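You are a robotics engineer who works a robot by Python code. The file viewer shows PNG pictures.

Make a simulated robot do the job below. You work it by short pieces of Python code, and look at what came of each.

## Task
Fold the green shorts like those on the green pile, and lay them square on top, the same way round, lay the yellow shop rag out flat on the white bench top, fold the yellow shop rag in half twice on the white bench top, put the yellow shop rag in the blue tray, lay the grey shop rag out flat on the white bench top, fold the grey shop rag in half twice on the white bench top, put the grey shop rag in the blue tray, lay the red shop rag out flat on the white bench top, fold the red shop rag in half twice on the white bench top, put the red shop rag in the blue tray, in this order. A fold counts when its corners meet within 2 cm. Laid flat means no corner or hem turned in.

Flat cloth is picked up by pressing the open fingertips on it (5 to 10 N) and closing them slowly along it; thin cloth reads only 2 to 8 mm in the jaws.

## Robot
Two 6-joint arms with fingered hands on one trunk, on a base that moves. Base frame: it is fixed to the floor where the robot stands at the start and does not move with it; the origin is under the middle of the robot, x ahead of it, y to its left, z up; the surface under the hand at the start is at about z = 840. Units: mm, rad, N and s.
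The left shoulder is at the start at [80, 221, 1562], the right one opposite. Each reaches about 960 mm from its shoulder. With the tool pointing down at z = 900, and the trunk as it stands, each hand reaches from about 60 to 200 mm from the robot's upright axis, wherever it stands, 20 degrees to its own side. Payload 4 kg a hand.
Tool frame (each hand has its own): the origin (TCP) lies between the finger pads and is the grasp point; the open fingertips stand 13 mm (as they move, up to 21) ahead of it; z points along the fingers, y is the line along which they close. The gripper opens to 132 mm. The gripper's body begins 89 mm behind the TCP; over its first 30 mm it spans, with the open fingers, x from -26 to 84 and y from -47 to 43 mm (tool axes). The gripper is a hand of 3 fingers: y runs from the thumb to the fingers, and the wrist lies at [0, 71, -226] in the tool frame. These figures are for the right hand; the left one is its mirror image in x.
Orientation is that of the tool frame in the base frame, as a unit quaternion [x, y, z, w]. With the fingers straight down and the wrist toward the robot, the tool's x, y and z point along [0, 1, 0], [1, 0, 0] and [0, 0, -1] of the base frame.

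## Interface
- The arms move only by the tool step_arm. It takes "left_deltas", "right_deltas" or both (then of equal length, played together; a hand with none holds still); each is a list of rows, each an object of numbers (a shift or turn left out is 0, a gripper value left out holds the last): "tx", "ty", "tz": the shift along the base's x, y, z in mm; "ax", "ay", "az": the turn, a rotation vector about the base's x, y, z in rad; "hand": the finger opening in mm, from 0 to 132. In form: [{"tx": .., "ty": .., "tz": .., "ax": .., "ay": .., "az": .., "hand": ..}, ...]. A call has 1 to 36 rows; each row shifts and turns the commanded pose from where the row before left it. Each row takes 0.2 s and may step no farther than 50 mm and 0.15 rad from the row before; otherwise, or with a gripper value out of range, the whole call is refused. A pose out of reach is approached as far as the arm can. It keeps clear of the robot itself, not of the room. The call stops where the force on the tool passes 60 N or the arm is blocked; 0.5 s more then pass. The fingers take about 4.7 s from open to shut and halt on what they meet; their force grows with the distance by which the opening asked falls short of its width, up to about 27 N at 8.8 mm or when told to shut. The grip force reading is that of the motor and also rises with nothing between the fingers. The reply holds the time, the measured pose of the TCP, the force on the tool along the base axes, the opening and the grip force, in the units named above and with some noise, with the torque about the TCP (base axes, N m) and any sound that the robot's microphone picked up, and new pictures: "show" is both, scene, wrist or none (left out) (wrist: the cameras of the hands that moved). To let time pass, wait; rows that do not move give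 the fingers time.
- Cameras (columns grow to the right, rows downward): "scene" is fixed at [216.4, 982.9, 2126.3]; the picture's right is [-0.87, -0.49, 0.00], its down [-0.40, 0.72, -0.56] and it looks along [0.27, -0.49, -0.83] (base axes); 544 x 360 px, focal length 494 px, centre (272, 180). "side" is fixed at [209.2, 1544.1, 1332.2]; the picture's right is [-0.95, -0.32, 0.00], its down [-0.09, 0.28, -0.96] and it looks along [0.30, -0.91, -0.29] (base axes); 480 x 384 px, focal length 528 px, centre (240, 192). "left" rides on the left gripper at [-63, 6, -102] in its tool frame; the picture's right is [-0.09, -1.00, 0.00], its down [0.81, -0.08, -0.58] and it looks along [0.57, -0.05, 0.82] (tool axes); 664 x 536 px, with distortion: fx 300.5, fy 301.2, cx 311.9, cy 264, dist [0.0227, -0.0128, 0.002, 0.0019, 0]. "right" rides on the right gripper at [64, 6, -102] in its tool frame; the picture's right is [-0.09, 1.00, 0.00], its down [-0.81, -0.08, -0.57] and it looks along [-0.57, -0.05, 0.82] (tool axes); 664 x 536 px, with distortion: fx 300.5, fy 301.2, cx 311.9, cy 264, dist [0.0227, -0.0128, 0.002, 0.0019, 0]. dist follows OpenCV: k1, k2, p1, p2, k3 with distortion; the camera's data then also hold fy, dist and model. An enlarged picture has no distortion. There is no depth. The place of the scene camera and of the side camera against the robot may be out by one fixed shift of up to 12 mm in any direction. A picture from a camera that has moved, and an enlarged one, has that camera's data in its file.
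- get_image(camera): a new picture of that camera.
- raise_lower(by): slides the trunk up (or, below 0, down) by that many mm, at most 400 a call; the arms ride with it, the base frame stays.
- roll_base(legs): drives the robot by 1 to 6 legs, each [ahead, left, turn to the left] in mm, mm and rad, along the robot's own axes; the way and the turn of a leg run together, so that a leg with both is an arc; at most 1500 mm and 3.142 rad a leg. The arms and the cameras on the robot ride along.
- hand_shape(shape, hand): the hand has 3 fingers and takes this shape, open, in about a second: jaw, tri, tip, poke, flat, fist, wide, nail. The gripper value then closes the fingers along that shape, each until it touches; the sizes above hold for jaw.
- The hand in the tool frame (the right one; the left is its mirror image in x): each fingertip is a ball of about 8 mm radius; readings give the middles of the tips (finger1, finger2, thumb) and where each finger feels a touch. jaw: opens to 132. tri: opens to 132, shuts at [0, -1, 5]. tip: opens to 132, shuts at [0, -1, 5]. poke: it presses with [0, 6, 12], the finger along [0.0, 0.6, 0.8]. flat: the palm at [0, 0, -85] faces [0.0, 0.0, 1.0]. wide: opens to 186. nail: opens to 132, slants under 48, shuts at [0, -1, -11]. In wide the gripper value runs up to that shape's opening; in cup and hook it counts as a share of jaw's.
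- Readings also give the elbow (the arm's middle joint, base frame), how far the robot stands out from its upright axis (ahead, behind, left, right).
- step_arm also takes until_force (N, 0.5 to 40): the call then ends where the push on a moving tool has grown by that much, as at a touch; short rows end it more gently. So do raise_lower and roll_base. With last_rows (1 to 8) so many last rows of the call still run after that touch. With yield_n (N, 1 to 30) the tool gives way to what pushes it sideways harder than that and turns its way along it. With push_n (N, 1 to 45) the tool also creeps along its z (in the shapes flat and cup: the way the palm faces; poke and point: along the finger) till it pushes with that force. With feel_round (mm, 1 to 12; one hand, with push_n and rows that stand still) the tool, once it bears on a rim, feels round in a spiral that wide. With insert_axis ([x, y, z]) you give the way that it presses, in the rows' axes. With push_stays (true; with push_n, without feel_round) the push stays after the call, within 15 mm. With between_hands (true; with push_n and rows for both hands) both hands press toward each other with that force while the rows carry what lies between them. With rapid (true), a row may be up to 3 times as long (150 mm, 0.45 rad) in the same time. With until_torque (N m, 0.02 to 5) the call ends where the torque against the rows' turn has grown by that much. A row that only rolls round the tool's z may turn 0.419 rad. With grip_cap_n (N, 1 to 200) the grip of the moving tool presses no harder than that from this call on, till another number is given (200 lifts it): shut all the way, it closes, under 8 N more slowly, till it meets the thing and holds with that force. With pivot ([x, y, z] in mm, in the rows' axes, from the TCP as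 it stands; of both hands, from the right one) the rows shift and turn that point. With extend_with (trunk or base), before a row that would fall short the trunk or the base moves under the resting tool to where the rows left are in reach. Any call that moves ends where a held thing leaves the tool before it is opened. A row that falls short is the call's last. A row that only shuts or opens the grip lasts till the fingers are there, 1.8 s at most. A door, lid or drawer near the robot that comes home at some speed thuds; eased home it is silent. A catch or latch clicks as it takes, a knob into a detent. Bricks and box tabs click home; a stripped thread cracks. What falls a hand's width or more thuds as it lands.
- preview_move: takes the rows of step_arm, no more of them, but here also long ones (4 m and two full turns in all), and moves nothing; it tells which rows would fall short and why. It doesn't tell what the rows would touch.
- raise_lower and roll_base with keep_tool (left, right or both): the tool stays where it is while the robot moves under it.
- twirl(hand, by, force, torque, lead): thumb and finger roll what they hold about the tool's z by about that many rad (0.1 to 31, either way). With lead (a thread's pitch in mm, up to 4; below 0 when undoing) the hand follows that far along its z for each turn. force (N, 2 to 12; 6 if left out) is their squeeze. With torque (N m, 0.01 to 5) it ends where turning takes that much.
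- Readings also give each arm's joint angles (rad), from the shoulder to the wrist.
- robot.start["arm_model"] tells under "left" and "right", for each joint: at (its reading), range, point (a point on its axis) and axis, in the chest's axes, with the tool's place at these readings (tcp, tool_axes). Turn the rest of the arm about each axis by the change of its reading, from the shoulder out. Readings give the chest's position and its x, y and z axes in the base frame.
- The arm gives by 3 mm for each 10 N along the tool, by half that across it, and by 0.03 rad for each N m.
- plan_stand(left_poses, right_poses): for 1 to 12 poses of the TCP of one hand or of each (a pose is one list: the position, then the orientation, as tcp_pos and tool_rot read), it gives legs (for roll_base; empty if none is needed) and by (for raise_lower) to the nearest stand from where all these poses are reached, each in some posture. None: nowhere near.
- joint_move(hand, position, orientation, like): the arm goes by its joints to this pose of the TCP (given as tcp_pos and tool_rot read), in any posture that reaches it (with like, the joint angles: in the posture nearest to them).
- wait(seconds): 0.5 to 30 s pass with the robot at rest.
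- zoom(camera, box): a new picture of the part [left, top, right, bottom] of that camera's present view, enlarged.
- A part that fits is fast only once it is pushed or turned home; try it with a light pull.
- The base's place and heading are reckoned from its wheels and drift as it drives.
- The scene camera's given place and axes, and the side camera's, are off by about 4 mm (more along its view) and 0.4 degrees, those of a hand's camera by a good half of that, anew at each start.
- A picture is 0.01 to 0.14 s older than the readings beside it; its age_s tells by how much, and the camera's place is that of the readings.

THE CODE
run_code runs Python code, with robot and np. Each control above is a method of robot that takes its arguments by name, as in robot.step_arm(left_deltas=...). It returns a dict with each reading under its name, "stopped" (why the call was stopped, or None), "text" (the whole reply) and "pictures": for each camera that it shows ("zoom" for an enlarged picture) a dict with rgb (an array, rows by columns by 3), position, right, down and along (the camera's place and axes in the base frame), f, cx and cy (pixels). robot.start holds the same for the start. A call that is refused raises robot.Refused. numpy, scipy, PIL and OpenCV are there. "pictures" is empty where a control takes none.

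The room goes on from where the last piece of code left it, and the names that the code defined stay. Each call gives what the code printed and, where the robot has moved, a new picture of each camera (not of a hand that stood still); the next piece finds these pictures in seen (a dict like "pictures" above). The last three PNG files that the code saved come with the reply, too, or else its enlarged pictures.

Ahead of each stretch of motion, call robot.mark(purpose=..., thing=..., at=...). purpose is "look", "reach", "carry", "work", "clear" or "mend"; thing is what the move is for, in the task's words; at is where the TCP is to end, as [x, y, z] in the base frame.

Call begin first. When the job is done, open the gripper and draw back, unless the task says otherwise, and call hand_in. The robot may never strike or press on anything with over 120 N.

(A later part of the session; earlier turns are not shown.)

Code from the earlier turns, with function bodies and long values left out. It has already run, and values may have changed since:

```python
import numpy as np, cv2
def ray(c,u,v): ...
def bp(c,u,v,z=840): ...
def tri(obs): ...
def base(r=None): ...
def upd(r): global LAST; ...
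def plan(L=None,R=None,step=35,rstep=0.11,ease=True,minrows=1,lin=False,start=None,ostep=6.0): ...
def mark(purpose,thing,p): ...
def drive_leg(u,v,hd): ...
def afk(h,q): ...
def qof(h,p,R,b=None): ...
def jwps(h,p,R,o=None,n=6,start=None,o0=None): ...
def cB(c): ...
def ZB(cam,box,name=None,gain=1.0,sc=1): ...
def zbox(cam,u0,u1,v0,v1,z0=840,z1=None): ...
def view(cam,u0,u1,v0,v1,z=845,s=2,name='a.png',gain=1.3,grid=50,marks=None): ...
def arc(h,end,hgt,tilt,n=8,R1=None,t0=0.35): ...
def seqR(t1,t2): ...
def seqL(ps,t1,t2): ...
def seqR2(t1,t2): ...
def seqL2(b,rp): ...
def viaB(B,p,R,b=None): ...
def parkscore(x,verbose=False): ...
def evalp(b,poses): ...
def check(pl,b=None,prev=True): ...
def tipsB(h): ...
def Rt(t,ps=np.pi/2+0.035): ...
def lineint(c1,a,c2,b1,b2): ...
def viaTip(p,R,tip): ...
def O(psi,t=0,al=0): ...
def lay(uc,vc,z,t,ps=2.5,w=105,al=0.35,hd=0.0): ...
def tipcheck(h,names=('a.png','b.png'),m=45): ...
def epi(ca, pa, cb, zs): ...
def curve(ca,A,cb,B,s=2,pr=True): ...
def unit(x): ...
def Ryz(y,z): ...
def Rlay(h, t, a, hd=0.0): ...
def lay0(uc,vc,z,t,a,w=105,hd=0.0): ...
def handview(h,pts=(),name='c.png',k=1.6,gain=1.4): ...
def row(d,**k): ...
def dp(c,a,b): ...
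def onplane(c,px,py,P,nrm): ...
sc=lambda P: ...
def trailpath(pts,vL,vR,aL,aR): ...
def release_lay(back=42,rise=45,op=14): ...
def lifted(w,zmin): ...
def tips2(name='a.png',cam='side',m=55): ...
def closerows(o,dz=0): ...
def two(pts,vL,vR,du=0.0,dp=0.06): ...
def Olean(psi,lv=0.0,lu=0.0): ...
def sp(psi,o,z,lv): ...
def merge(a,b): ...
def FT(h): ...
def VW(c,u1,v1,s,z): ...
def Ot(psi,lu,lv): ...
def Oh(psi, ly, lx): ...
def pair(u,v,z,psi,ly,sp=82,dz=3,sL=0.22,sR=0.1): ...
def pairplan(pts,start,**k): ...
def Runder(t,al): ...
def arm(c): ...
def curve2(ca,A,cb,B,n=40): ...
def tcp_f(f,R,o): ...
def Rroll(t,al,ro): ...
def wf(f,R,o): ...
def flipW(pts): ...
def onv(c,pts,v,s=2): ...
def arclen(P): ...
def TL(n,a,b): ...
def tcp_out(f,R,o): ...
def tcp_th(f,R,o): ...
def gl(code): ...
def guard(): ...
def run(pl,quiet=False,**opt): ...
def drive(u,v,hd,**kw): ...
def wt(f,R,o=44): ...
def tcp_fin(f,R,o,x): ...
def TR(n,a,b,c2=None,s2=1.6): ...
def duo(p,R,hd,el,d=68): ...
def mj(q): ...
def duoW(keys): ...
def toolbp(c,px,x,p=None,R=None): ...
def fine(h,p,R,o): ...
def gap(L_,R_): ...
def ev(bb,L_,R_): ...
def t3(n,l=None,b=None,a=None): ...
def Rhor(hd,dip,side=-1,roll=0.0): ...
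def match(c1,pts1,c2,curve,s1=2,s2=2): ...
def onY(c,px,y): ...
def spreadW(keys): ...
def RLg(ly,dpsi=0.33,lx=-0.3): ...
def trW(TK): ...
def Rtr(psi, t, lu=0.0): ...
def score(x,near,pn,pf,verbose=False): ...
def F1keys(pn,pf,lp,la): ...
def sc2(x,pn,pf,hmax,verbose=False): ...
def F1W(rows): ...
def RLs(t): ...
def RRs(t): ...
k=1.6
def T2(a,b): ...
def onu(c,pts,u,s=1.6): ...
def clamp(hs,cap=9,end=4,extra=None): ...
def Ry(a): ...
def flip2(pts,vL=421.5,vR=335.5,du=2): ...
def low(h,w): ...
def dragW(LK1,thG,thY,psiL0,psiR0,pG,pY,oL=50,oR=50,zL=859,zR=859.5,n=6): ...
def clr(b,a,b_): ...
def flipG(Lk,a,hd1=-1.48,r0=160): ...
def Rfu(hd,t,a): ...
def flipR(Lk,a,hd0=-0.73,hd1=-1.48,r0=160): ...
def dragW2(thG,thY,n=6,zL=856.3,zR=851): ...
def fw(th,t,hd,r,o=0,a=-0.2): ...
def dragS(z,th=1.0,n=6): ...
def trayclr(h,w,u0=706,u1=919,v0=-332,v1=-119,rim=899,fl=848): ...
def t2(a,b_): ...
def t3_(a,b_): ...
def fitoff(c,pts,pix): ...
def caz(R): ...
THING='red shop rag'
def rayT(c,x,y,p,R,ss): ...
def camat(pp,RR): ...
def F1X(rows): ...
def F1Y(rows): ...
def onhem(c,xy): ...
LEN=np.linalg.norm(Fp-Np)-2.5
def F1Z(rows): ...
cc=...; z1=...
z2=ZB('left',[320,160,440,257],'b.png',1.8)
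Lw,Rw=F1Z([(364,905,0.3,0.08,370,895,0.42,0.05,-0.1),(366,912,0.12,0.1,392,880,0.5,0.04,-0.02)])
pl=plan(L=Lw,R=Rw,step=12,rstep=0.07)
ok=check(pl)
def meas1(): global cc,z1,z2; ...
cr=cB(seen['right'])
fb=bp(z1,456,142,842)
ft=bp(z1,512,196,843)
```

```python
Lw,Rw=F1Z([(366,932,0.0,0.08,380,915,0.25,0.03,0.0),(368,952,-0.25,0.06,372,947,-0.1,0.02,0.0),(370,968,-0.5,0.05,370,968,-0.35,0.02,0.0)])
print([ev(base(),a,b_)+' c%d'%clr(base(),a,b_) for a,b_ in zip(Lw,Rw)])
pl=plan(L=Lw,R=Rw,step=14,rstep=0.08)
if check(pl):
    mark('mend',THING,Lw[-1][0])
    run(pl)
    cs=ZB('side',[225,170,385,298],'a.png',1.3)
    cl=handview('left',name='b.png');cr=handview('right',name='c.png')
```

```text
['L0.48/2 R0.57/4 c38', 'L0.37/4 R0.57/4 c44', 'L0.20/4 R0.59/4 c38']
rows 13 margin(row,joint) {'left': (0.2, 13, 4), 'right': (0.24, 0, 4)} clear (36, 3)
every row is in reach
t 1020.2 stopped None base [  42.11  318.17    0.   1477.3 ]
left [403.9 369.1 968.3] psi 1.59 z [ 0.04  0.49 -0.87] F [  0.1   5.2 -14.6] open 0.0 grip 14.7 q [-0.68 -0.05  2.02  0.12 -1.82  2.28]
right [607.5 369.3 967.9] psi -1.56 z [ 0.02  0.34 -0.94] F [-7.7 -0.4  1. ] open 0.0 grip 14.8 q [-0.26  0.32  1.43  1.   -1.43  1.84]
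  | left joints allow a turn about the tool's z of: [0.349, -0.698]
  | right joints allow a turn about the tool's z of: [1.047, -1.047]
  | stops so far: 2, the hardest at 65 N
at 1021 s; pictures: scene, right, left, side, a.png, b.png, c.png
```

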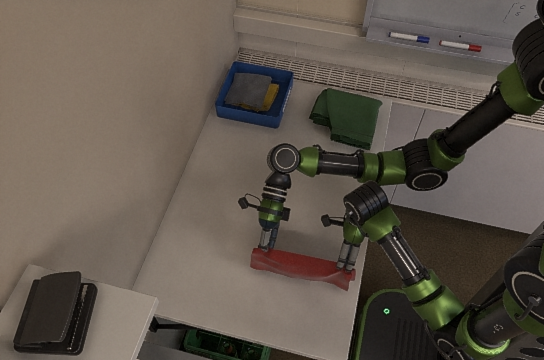

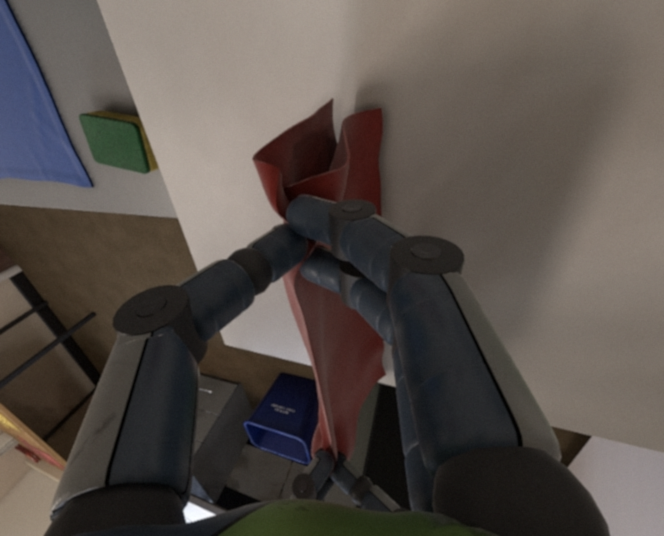

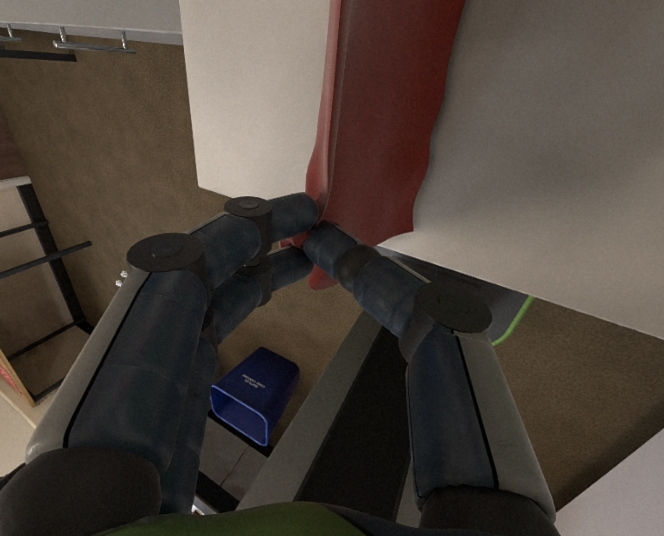

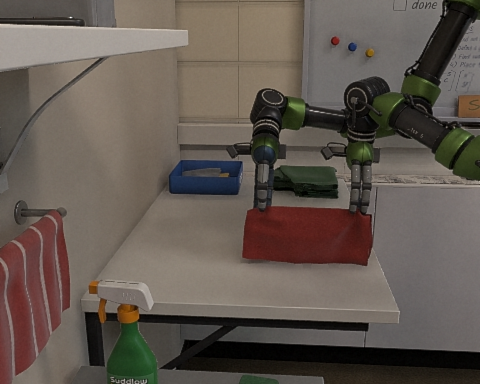

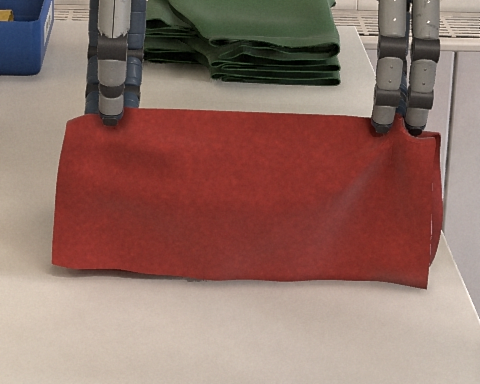

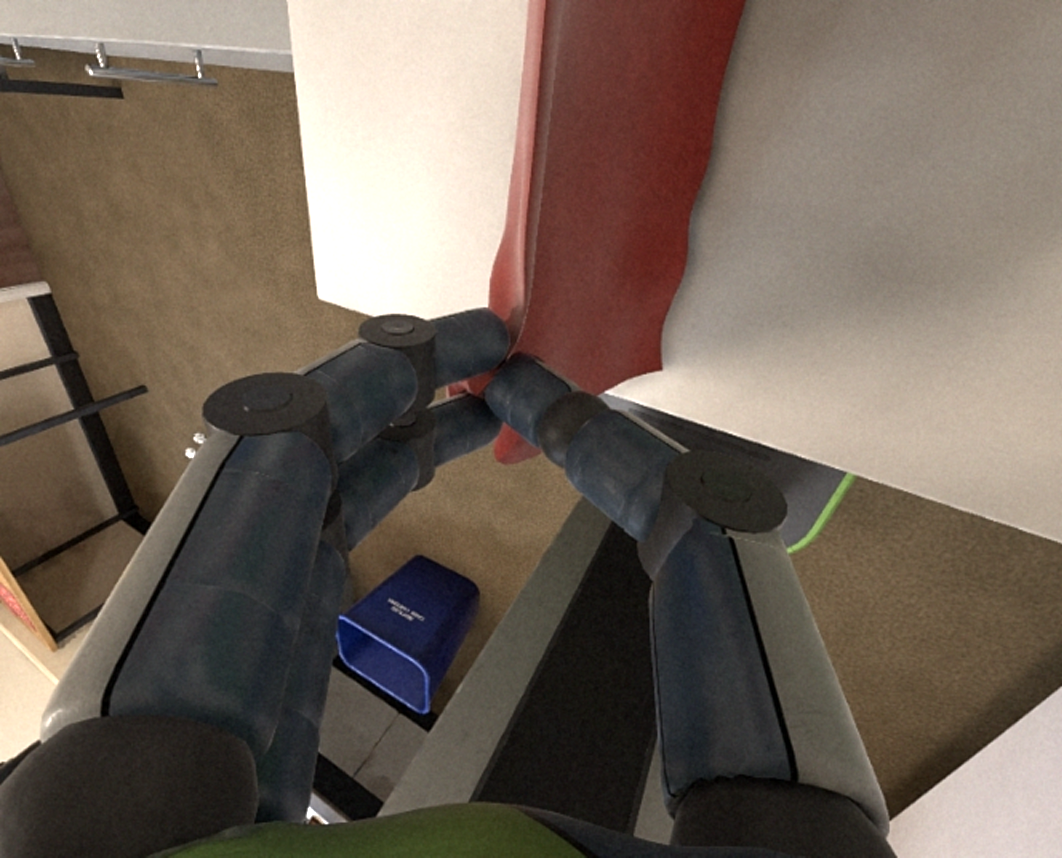

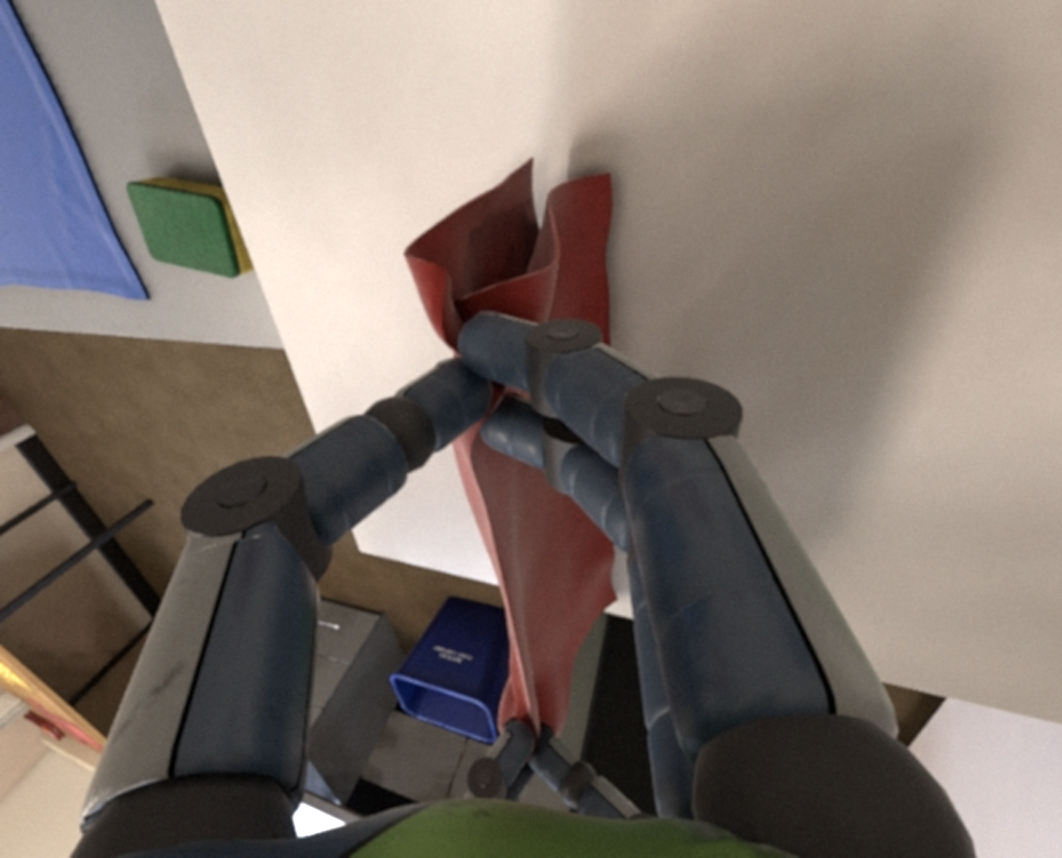

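```python
Sd=arm(cs)
cc=ZB('scene',[240,230,370,316],'a.png',1.4);C=arm(cc)
print('+v far',tri([(cr,532/k,158/k),(Sd,52,265)]))
print('-v near',T2((662,371),(615,598)))
print('-v far',bp(cr,610/k,173/k,843),bp(cr,610/k,173/k,855))
print('-v hem',[bp(cl,x/k,y/k,845).tolist() for x,y in((743,5),(713,150),(690,230),(686,270),(664,320))])
z1=ZB('right',[230,70,420,223],'c.png',1.7)
z2=ZB('side',[235,225,385,285],'b.png',1.5)
```

```text
+v far (array([650.9, 392.3, 858.1]), [2.1, 2.1])
-v near (array([368.7, 348.6, 840.6]), [1.7, 1.7])
-v far [640.3 364.2 843. ] [641.8 362.3 855. ]
-v hem [[500.2, 358.2, 845.0], [459.2, 353.7, 845.0], [431.3, 353.1, 845.0], [416.2, 349.9, 845.0], [393.8, 352.3, 845.0]]
at 1021 s; pictures: a.png, c.png, b.png
```

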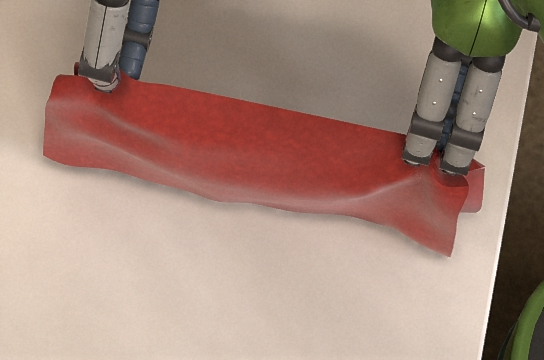

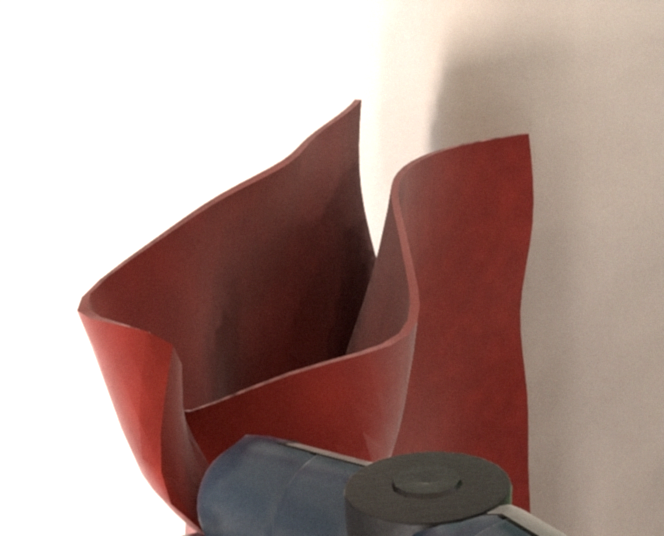

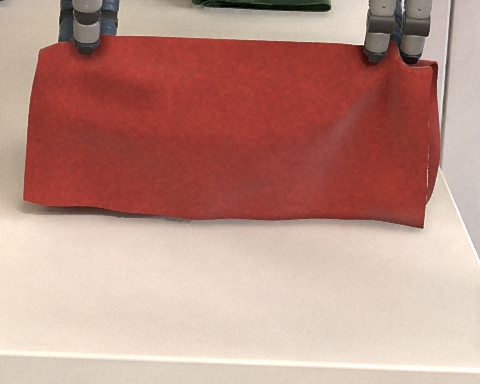

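```python
Lw,Rw=F1Z([(364,959,-0.45,0.05,366,958,-0.32,0.02,0.0),(350,948,-0.35,0.05,350,946,-0.25,0.02,0.0),(336,936,-0.22,0.05,333,934,-0.15,0.02,0.0)])
print([ev(base(),a,b_)+' c%d'%clr(base(),a,b_) for a,b_ in zip(Lw,Rw)])
pl=plan(L=Lw,R=Rw,step=9,rstep=0.06)
if check(pl):
    run(pl)
    cc=ZB('scene',[240,222,370,308],'a.png',1.4)
    cs=ZB('side',[225,190,385,300],'b.png',1.3)
    cr=handview('right',name='c.png')
```

```text
['L0.26/4 R0.59/4 c40', 'L0.33/4 R0.58/4 c44', 'L0.43/4 R0.56/4 c49']
rows 8 margin(row,joint) {'left': (0.19, 0, 4), 'right': (0.56, 8, 4)} clear (37, 0)
every row is in reach
t 1023.2 stopped None base [  41.87  318.44    0.   1477.3 ]
left [403.5 335.6 936. ] psi 1.56 z [ 0.05  0.22 -0.98] F [  0.1   5.9 -13.5] open 0.0 grip 14.9 q [-0.6  -0.13  2.02  0.37 -1.57  2.19]
right [607.1 333.1 934.3] psi -1.58 z [ 0.02  0.15 -0.99] F [-7.4 -0.2  2. ] open 0.0 grip 15.4 q [-0.26  0.32  1.4   0.81 -1.45  1.86]
  | left joints allow a turn about the tool's z of: [0.698, -0.698]
  | right joints allow a turn about the tool's z of: [1.047, -1.047]
  | stops so far: 2, the hardest at 65 N
at 1023 s; pictures: scene, right, left, side, a.png, b.png, c.png
```

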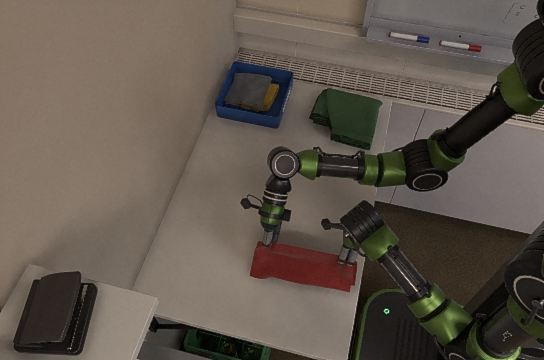

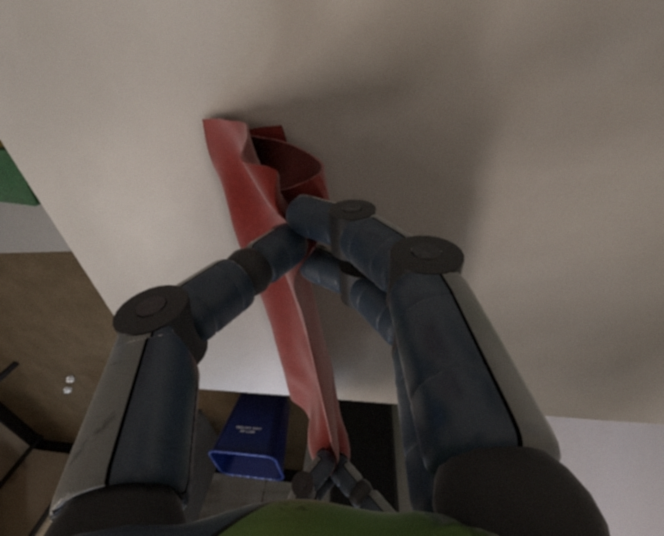

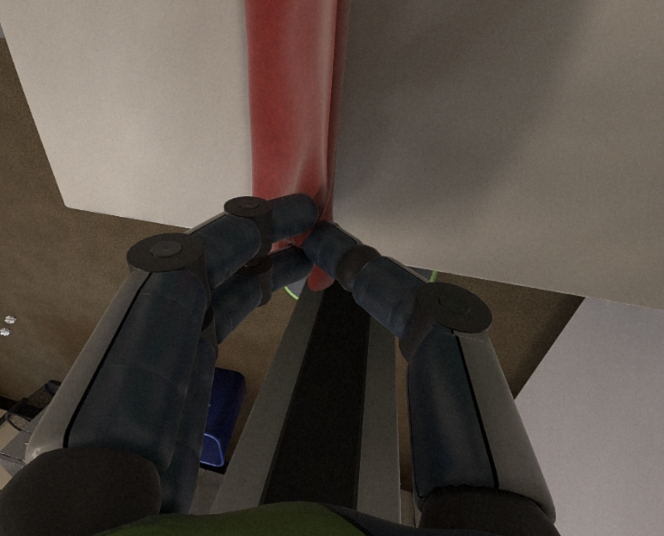

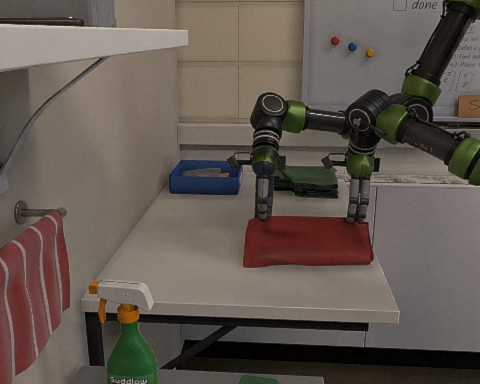

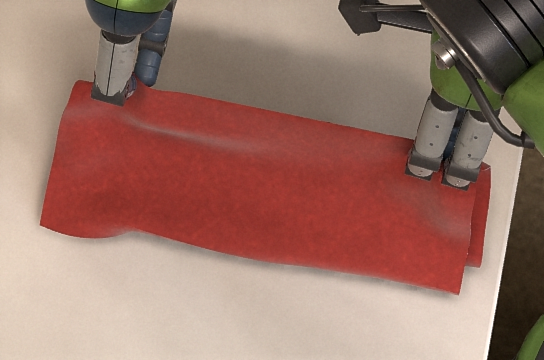

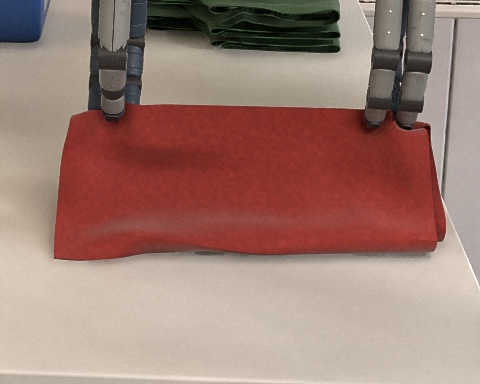

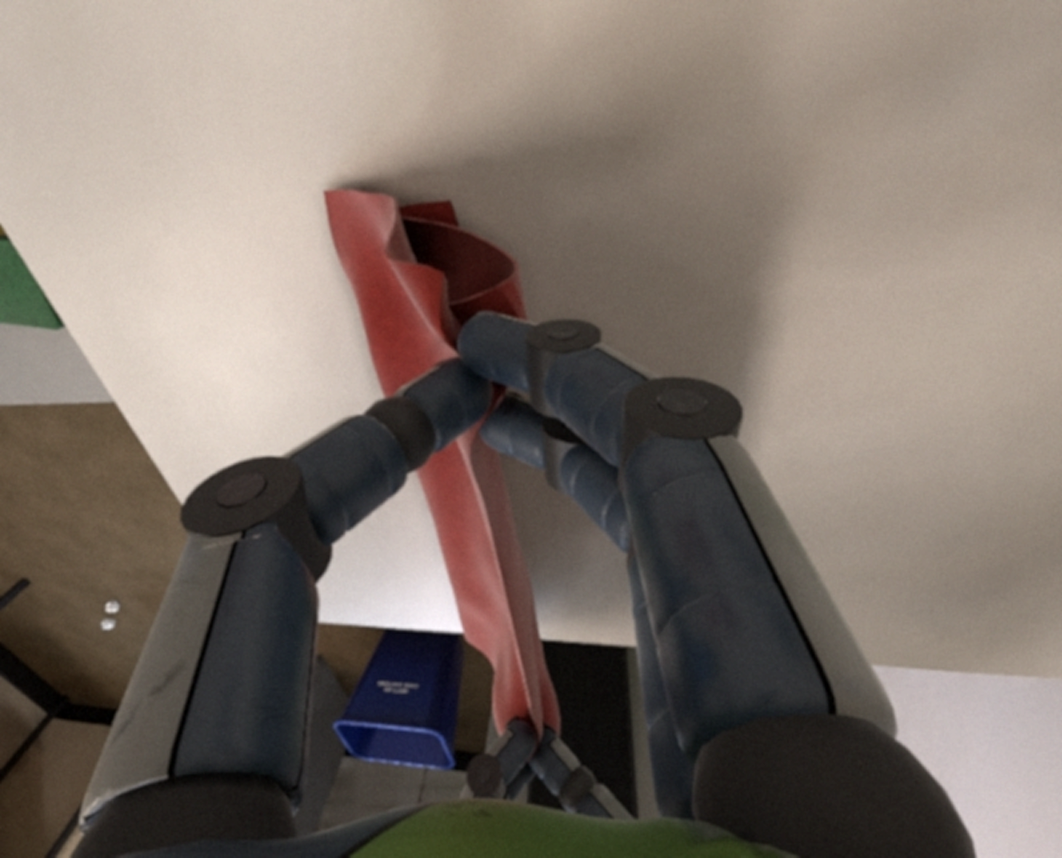

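```python
def pairW(rows,L_=None):
    Lw=[];Rw=[]
    for cu,cv,z,ph,tL,tR in rows:
        d=np.array([np.cos(ph),np.sin(ph)])*(L_ or LEN)/2;hd=np.pi/2+ph
        Lw.append((np.array([cu-d[0],cv-d[1],z]),Olean(np.pi/2+ph,tL*np.sin(hd),tL*np.cos(hd)),0))
        Rw.append((np.array([cu+d[0],cv+d[1],z]),Olean(-np.pi/2+ph,tR*np.sin(hd),tR*np.cos(hd)),0))
    return Lw,Rw
rows=[(503,336,975,-0.1,0.2,0.15),(495,335,1000,-0.45,0.3,0.2),(480,330,1003,-0.85,0.5,0.35),(462,324,1002,-1.25,0.68,0.5),(445,319,1000,-np.pi/2,0.75,0.55)]
Lw,Rw=pairW(rows)
print([ev(base(),a,b_)+' c%d'%clr(base(),a,b_) for a,b_ in zip(Lw,Rw)])
bb=np.array([-44,319,0,1477.])
L2_,R2_=pairW([(359,319,1000,-np.pi/2,0.75,0.55),(330,319,975,-np.pi/2,0.72,0.55),(335,319,915,-np.pi/2,0.62,0.5),(400,319,880,-np.pi/2,0.5,0.4),(445,319,866,-np.pi/2,0.4,0.3)])
print([ev(bb,a,b_)+' c%d'%clr(bb,a,b_) for a,b_ in zip(L2_,R2_)])
pl=plan(L=Lw,R=Rw,step=20,rstep=0.085)
check(pl)
```

```text
['L0.25/4 R0.52/4 c55', 'L-0.01/4 R0.65/4 c71', 'L-0.12/4 R0.44/5 c71', 'L-0.03/4 R-0.10/5 c72', 'L0.06/4 R0.30/2 c72']
['L0.06/4 R0.30/2 c72', 'L0.12/4 R0.34/2 c72', 'L0.17/4 R0.51/2 c71', 'L0.11/4 R0.66/2 c71', 'L0.06/4 R0.54/5 c71']
rows 23 margin(row,joint) {'left': (-0.12, 13, 4), 'right': (-0.13, 18, 5)} clear (49, 0)
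left hand would fall short: row 8, 9, 10, 11, 12, 14 (row 8: joint 5 at its end (1 is at the shoulder); short by 4.0 mm and 0.035 rad; another posture of the arm reaches the last pose; with extend_with the robot looks for a place from which the rows are in reach)
right hand would fall short: row 18, 19, 20, 21, 22, 23 (row 18: joint 6 at its end (1 is at the shoulder); short by 8.0 mm and 0.052 rad; another posture of the arm reaches the last pose; with extend_with the robot looks for a place from which the rows are in reach)
at 1023 s; pictures: scene, side
```

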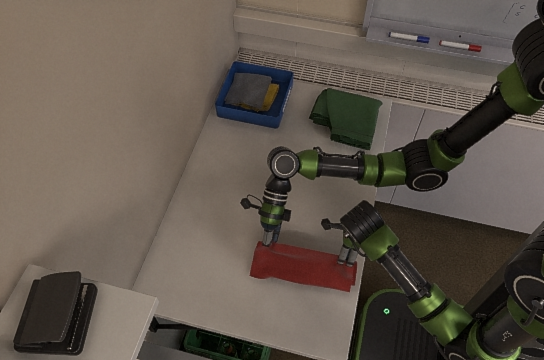

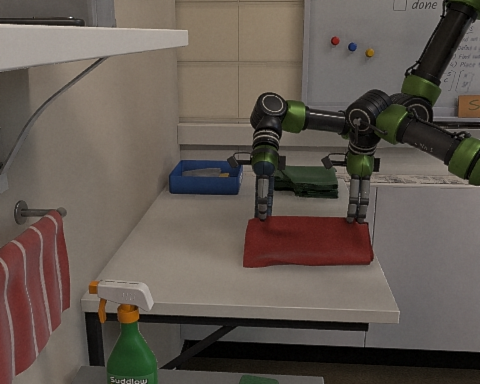

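```python
def pairW(rows,L_=None):
    Lw=[];Rw=[]
    for cu,cv,z,ph,lvL,luL,lvR,luR in rows:
        d=np.array([np.cos(ph),np.sin(ph)])*(L_ or LEN)/2
        Lw.append((np.array([cu-d[0],cv-d[1],z]),Olean(np.pi/2+ph,lvL,luL),0))
        Rw.append((np.array([cu+d[0],cv+d[1],z]),Olean(-np.pi/2+ph,lvR,luR),0))
    return Lw,Rw
def qs(bb,a,b_):
    o,c_=evalp(np.array(bb,float),{'left':(a[0],a[1]),'right':(b_[0],b_[1])})
    return 'L%s %.2f R%s %.2f c%d'%(np.round(o['left'][0],2).tolist(),o['left'][1],np.round(o['right'][0],2).tolist(),o['right'][1],c_)
bb=(42,318,0,1547)
rows=[(503,334,1005,-0.1,0.15,0.12,0.12,0.03),(495,332,1005,-0.45,0.08,0.33,0.08,0.08),(480,328,1003,-0.85,0.02,0.52,0.04,0.13),(462,324,1002,-1.25,0.0,0.65,0.0,0.17),(445,319,1000,-np.pi/2,0.0,0.7,0.0,0.2)]
Lw,Rw=pairW(rows)
for a,b_ in zip(Lw,Rw): print(qs(bb,a,b_))
bb=(-44,319,0,1547)
for tr in(1547,1490):
  L2_,R2_=pairW([(359,319,1000,-np.pi/2,0,0.7,0,0.2),(335,319,915,-np.pi/2,0,0.6,0,0.2),(400,319,880,-np.pi/2,0,0.45,0,0.15),(445,319,866,-np.pi/2,0,0.35,0,0.1)])
  for a,b_ in zip(L2_,R2_): print(qs((-44,319,0,tr),a,b_))
```

```text
L[-0.54, -0.18, 2.05, 0.44, -1.54, 2.03] 0.46 R[-0.27, 0.3, 1.43, 0.76, -1.41, 1.93] 0.60 c66
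L[-0.45, -0.29, 2.13, 0.49, -1.59, 1.55] 0.41 R[-0.26, 0.15, 1.64, 0.6, -1.24, 2.23] 0.77 c94
L[-0.38, -0.36, 2.16, 0.4, -1.67, 1.05] 0.34 R[-0.28, -0.05, 1.86, 0.32, -1.05, 2.63] 0.37 c100
L[-0.39, -0.35, 2.15, 0.2, -1.73, 0.68] 0.27 R[-0.38, -0.23, 2.02, -0.1, -0.94, -3.08] -0.08 c90
L[-0.46, -0.31, 2.1, -0.0, -1.79, 0.46] 0.22 R[-0.51, -0.36, 2.11, -0.48, -0.98, -2.52] 0.45 c80
L[-0.46, -0.31, 2.1, -0.0, -1.79, 0.46] 0.22 R[-0.51, -0.37, 2.11, -0.48, -0.97, -2.52] 0.45 c80
L[-0.46, -0.31, 1.88, 0.04, -1.66, 0.47] 0.35 R[-0.56, -0.41, 1.89, -0.64, -0.78, -2.28] 0.67 c76
L[-0.34, -0.06, 1.57, 0.08, -1.75, 0.34] 0.26 R[-0.42, -0.22, 1.66, -0.5, -0.7, -2.46] 0.54 c73
L[-0.28, 0.12, 1.32, 0.1, -1.78, 0.29] 0.22 R[-0.36, -0.08, 1.5, -0.4, -0.7, -2.57] 0.43 c72
L[-0.46, -0.28, 2.25, -0.0, -1.97, 0.46] 0.04 R[-0.51, -0.34, 2.26, -0.44, -1.13, -2.61] 0.30 c80
L[-0.46, -0.32, 2.05, 0.05, -1.82, 0.47] 0.19 R[-0.56, -0.43, 2.07, -0.55, -0.91, -2.41] 0.49 c76
L[-0.34, -0.07, 1.75, 0.09, -1.91, 0.36] 0.10 R[-0.42, -0.24, 1.85, -0.42, -0.85, -2.56] 0.44 c73
L[-0.28, 0.1, 1.52, 0.1, -1.95, 0.31] 0.05 R[-0.36, -0.1, 1.69, -0.34, -0.85, -2.66] 0.34 c72
at 1023 s; pictures: none, as the robot has not moved
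```

```python
def pairW(rows,L_=None):
    Lw=[];Rw=[]
    for cu,cv,z,ph,lvL,luL,psR,lvR,luR in rows:
        d=np.array([np.cos(ph),np.sin(ph)])*(L_ or (LEN-3*min(1,abs(ph))))/2
        Lw.append((np.array([cu-d[0],cv-d[1],z]),Olean(np.pi/2+ph,lvL,luL),0))
        Rw.append((np.array([cu+d[0],cv+d[1],z]),Olean(psR,lvR,luR),0))
    return Lw,Rw
bb=(42,318,0,1547)
for ps,lv,lu in((-2.55,0,0.15),(-2.65,0.15,0.0),(-2.7,0.25,0.0),(-2.6,0.1,0.1),(-2.7,0.1,-0.1)):
    Lw,Rw=pairW([(445,319,1000,-np.pi/2,0.0,0.7,ps,lv,lu)]);print(ps,lv,lu,qs(bb,Lw[0],Rw[0]))
    Lw,Rw=pairW([(335,319,915,-np.pi/2,0.0,0.6,ps,lv,lu),(445,319,866,-np.pi/2,0.0,0.4,ps,lv,lu)])
    for a,b_ in zip(Lw,Rw): print('   ',qs((-44,319,0,1547),a,b_))
```

```text
-2.55 0 0.15 L[-0.46, -0.31, 2.1, -0.0, -1.79, 0.46] 0.22 R[-0.34, -0.35, 2.12, 0.15, -0.96, 2.82] 0.18 c79
    L[-0.47, -0.31, 1.88, 0.04, -1.66, 0.47] 0.35 R[-0.37, -0.4, 1.91, 0.16, -0.69, 2.81] 0.20 c75
    L[-0.3, 0.09, 1.36, 0.09, -1.74, 0.3] 0.27 R[-0.25, -0.1, 1.52, 0.33, -0.63, 2.58] 0.42 c69
-2.65 0.15 0.0 L[-0.46, -0.31, 2.1, -0.0, -1.79, 0.46] 0.22 R[-0.21, -0.29, 2.09, 0.33, -1.09, 2.86] 0.14 c104
    L[-0.47, -0.31, 1.88, 0.04, -1.66, 0.47] 0.35 R[-0.22, -0.35, 1.89, 0.39, -0.84, 2.77] 0.24 c99
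    L[-0.3, 0.09, 1.36, 0.09, -1.74, 0.3] 0.27 R[-0.15, -0.04, 1.46, 0.49, -0.76, 2.61] 0.39 c92
-2.7 0.25 0.0 L[-0.46, -0.31, 2.1, -0.0, -1.79, 0.46] 0.22 R[-0.14, -0.31, 2.08, 0.44, -1.06, 2.85] 0.15 c114
    L[-0.47, -0.31, 1.88, 0.04, -1.66, 0.47] 0.35 R[-0.15, -0.36, 1.87, 0.52, -0.82, 2.71] 0.29 c111
    L[-0.3, 0.09, 1.36, 0.09, -1.74, 0.3] 0.27 R[-0.1, -0.05, 1.45, 0.61, -0.75, 2.57] 0.43 c104
-2.6 0.1 0.1 L[-0.46, -0.31, 2.1, -0.0, -1.79, 0.46] 0.22 R[-0.25, -0.34, 2.11, 0.28, -0.98, 2.81] 0.19 c93
    L[-0.47, -0.31, 1.88, 0.04, -1.66, 0.47] 0.35 R[-0.28, -0.4, 1.91, 0.34, -0.72, 2.73] 0.27 c89
    L[-0.3, 0.09, 1.36, 0.09, -1.74, 0.3] 0.27 R[-0.19, -0.09, 1.5, 0.47, -0.67, 2.54] 0.46 c83
-2.7 0.1 -0.1 L[-0.46, -0.31, 2.1, -0.0, -1.79, 0.46] 0.22 R[-0.24, -0.22, 2.06, 0.24, -1.22, 2.97] 0.03 c103
    L[-0.47, -0.31, 1.88, 0.04, -1.66, 0.47] 0.35 R[-0.25, -0.29, 1.87, 0.26, -0.96, 2.92] 0.08 c98
    L[-0.3, 0.09, 1.36, 0.09, -1.74, 0.3] 0.27 R[-0.18, 0.02, 1.43, 0.35, -0.86, 2.78] 0.22 c89
at 1023 s; pictures: none, as the robot has not moved
```

```python
mark('mend',THING,(359,420,1000))
r=upd(robot.raise_lower(by=70))
rows=[(503,334,1005,-0.1,0.15,0.12,-1.66,0.12,0.03),(495,332,1005,-0.45,0.08,0.33,-1.92,0.1,0.05),(480,328,1003,-0.85,0.02,0.52,-2.2,0.1,0.07),(462,324,1002,-1.25,0.0,0.65,-2.45,0.12,0.08),(440,319,1000,-np.pi/2,0.0,0.7,-2.6,0.14,0.08)]
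Lw,Rw=pairW(rows)
pl=plan(L=Lw,R=Rw,step=20,rstep=0.09)
if check(pl):
    run(pl,quiet=True)
    drive(-44,319,0)
    robot.wait(seconds=0.8)
    cs=ZB('side',[290,150,440,290],'a.png',1.3)
    cl=handview('left',name='b.png');cr=handview('right',name='c.png')
```

```text
rows 21 margin(row,joint) {'left': (0.22, 21, 4), 'right': (0.23, 21, 5)} clear (49, 0)
every row is in reach
t 1031.4 stopped None base [ -42.87  318.96    0.   1547.2 ]
left [ 355.6  419.4 1000.1] psi 0.0 z [ 0.64 -0.   -0.77] F [ 0.4  4.  -8.1] open 0.0 grip 14.4 q [-0.48 -0.33  2.12  0.   -1.79  0.48]
right [ 356.   218.9 1000.2] psi -2.6 z [ 0.08  0.14 -0.99] F [-7.8 -0.4  2.4] open 0.0 grip 14.9 q [-0.22 -0.35  2.13  0.35 -1.    2.78]
  | stops so far: 2, the hardest at 65 N
at 1033 s; pictures: scene, right, left, side, a.png, b.png, c.png
```

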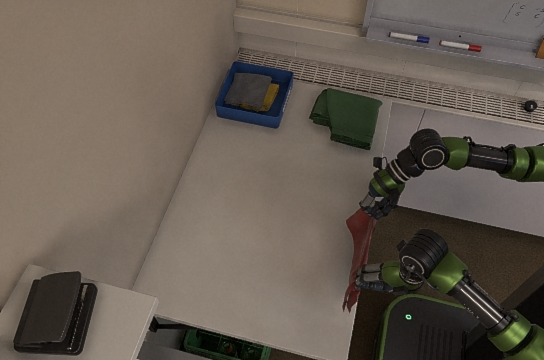

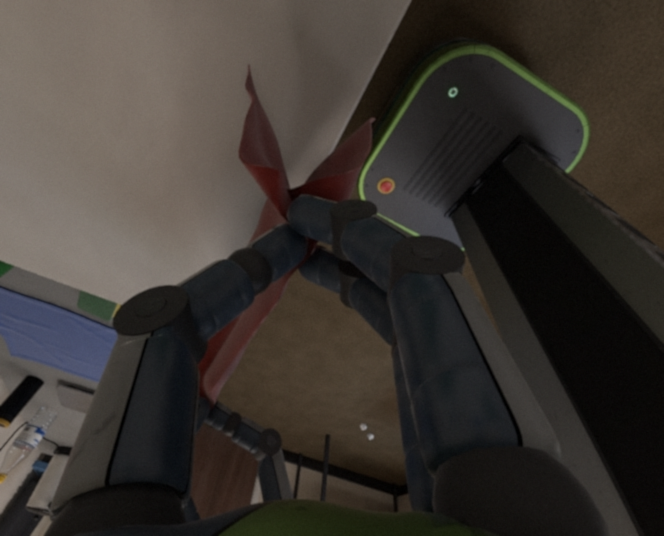

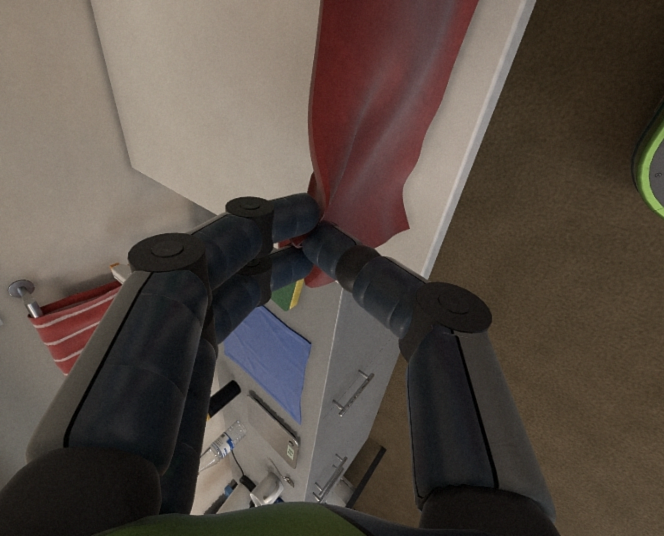

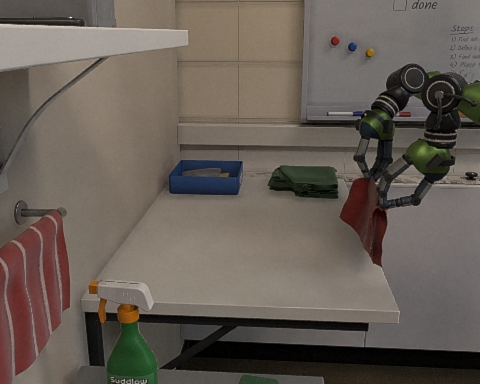

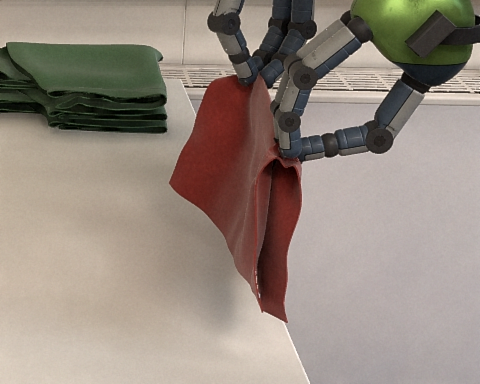

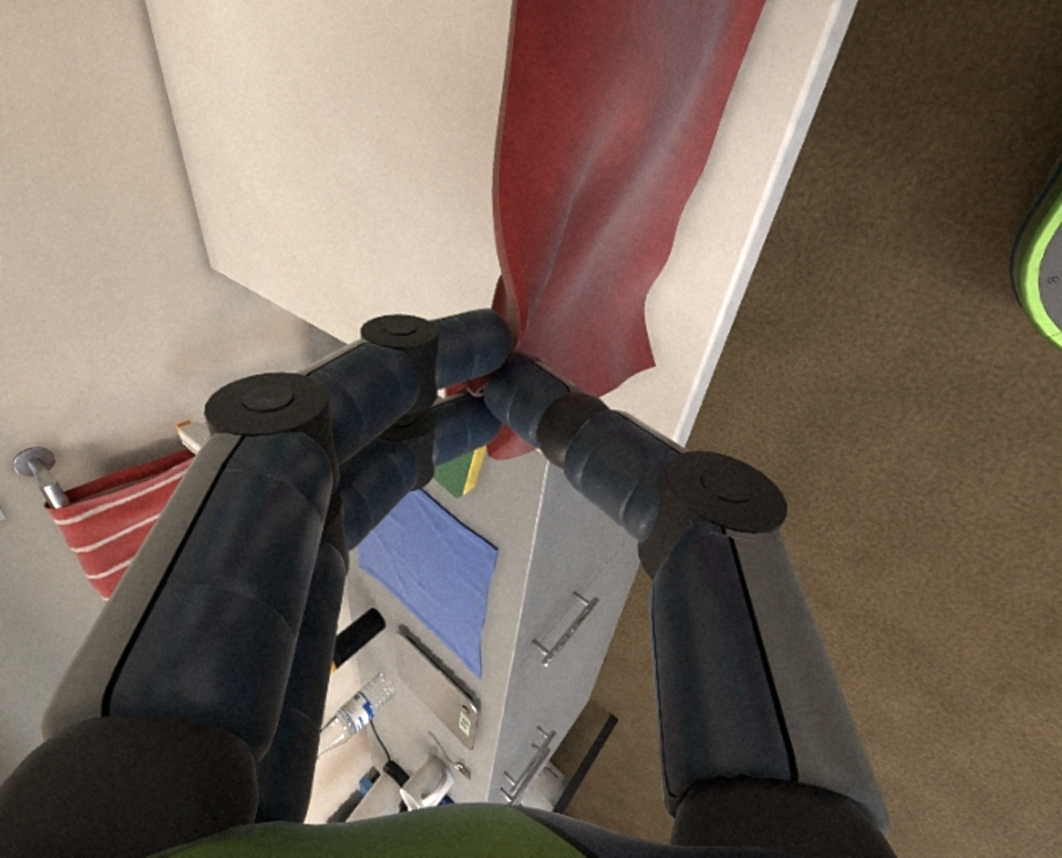

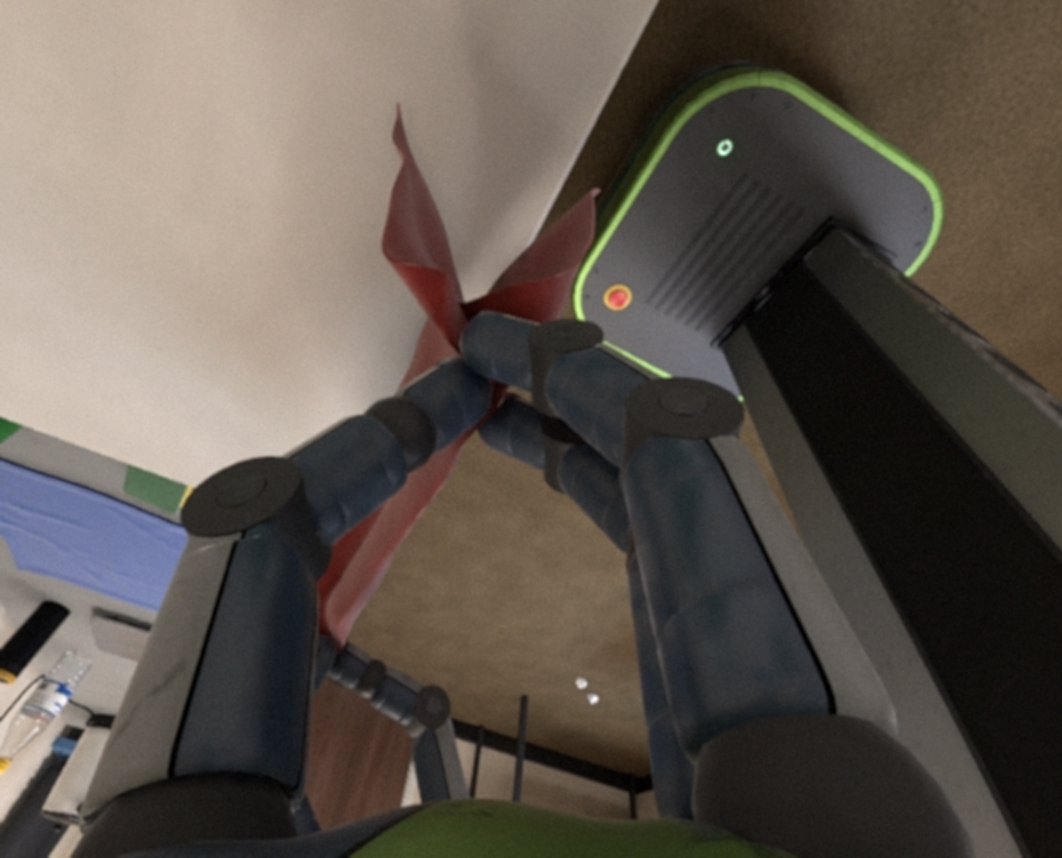

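```python
Sd=arm(cs)
cc=ZB('scene',[300,195,410,325],'a.png',1.4);C=arm(cc)
print('near L',tri([(cl,655/k,366/k),(Sd,287,322)]))
print('far R',tri([(cr,398/k,103/k),(Sd,169,183)]))
d=ray(cr,598/k,189/k);print('near R',[np.round(cr['position']+d*s).tolist() for s in(190,210,230)])
print('near hem',[bp(cl,x/k,y/k,875).tolist() for x,y in((765,5),(720,110),(680,220),(647,295),(655,366))])
print('edge',bp(cl,675/k,443/k,840.5),bp(cl,832/k,5/k,840.5),bp(cr,657/k,3/k,840.5),bp(cr,540/k,232/k,840.5))
print('far L',onv(Sd,[(263,313),(256,290),(232,255),(205,210)],[440,420,340,260],s=1))
```

```text
near L (array([362.2, 456.3, 875.7]), [3.4, 3.4])
far R (array([423.8, 197.9, 891.3]), [0.8, 0.8])
near R [[346.0, 185.0, 912.0], [343.0, 189.0, 893.0], [340.0, 193.0, 873.0]]
near hem [[360.6, 328.4, 875.0], [364.7, 356.9, 875.0], [367.3, 394.4, 875.0], [372.1, 427.0, 875.0], [359.0, 457.4, 875.0]]
edge [345.8 513.6 840.5] [349.3 323.4 840.5] [351.3 132.9 840.5] [349.4 230.7 840.5]
far L [[380.27949491 440.         875.87374776]
 [382.89156063 420.         885.64576916]
 [388.65386619 340.         881.05449344]
 [400.40154641 260.         889.57028564]]
at 1033 s; pictures: a.png
```

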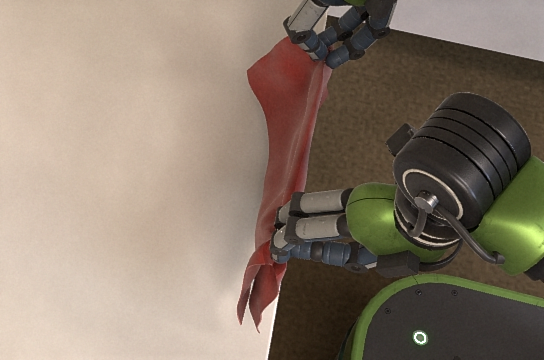

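```python
RLp=Olean(0,0,0.66);RRp=Olean(-2.6,0.14,0.08)
Lw=[((343,419,968),RLp,0),((330,419,950),RLp,0),((322,419,925),Olean(0,0,0.62),0)]
Rw=[((350,219,968),RRp,0),((343,219,950),RRp,0),((338,219.5,925),RRp,0)]
pl=plan(L=Lw,R=Rw,step=12,rstep=0.08)
if check(pl):
    run(pl)
    cs=ZB('side',[300,170,450,310],'a.png',1.3)
    cl=handview('left',name='b.png');cr=handview('right',name='c.png')
```

```text
rows 9 margin(row,joint) {'left': (0.22, 0, 4), 'right': (0.22, 0, 5)} clear (99, 0)
every row is in reach
t 1035.5 stopped None base [ -44.39  319.05    0.   1547.2 ]
left [321.5 419.3 925.5] psi 0.0 z [ 0.58  0.   -0.81] F [-0.1  3.  -8.6] open 0.0 grip 15.1 q [-0.52 -0.37  1.95  0.04 -1.65  0.52]
right [336.9 219.7 925.8] psi -2.6 z [ 0.08  0.14 -0.99] F [-7.8 -0.4  2. ] open 0.0 grip 15.5 q [-0.24 -0.4   1.94  0.4  -0.77  2.69]
  | left joints allow a turn about the tool's z of: [3.665, -2.094]
  | right joints allow a turn about the tool's z of: [0.175, -1.92]
  | stops so far: 2, the hardest at 65 N
at 1036 s; pictures: scene, right, left, side, a.png, b.png, c.png
```

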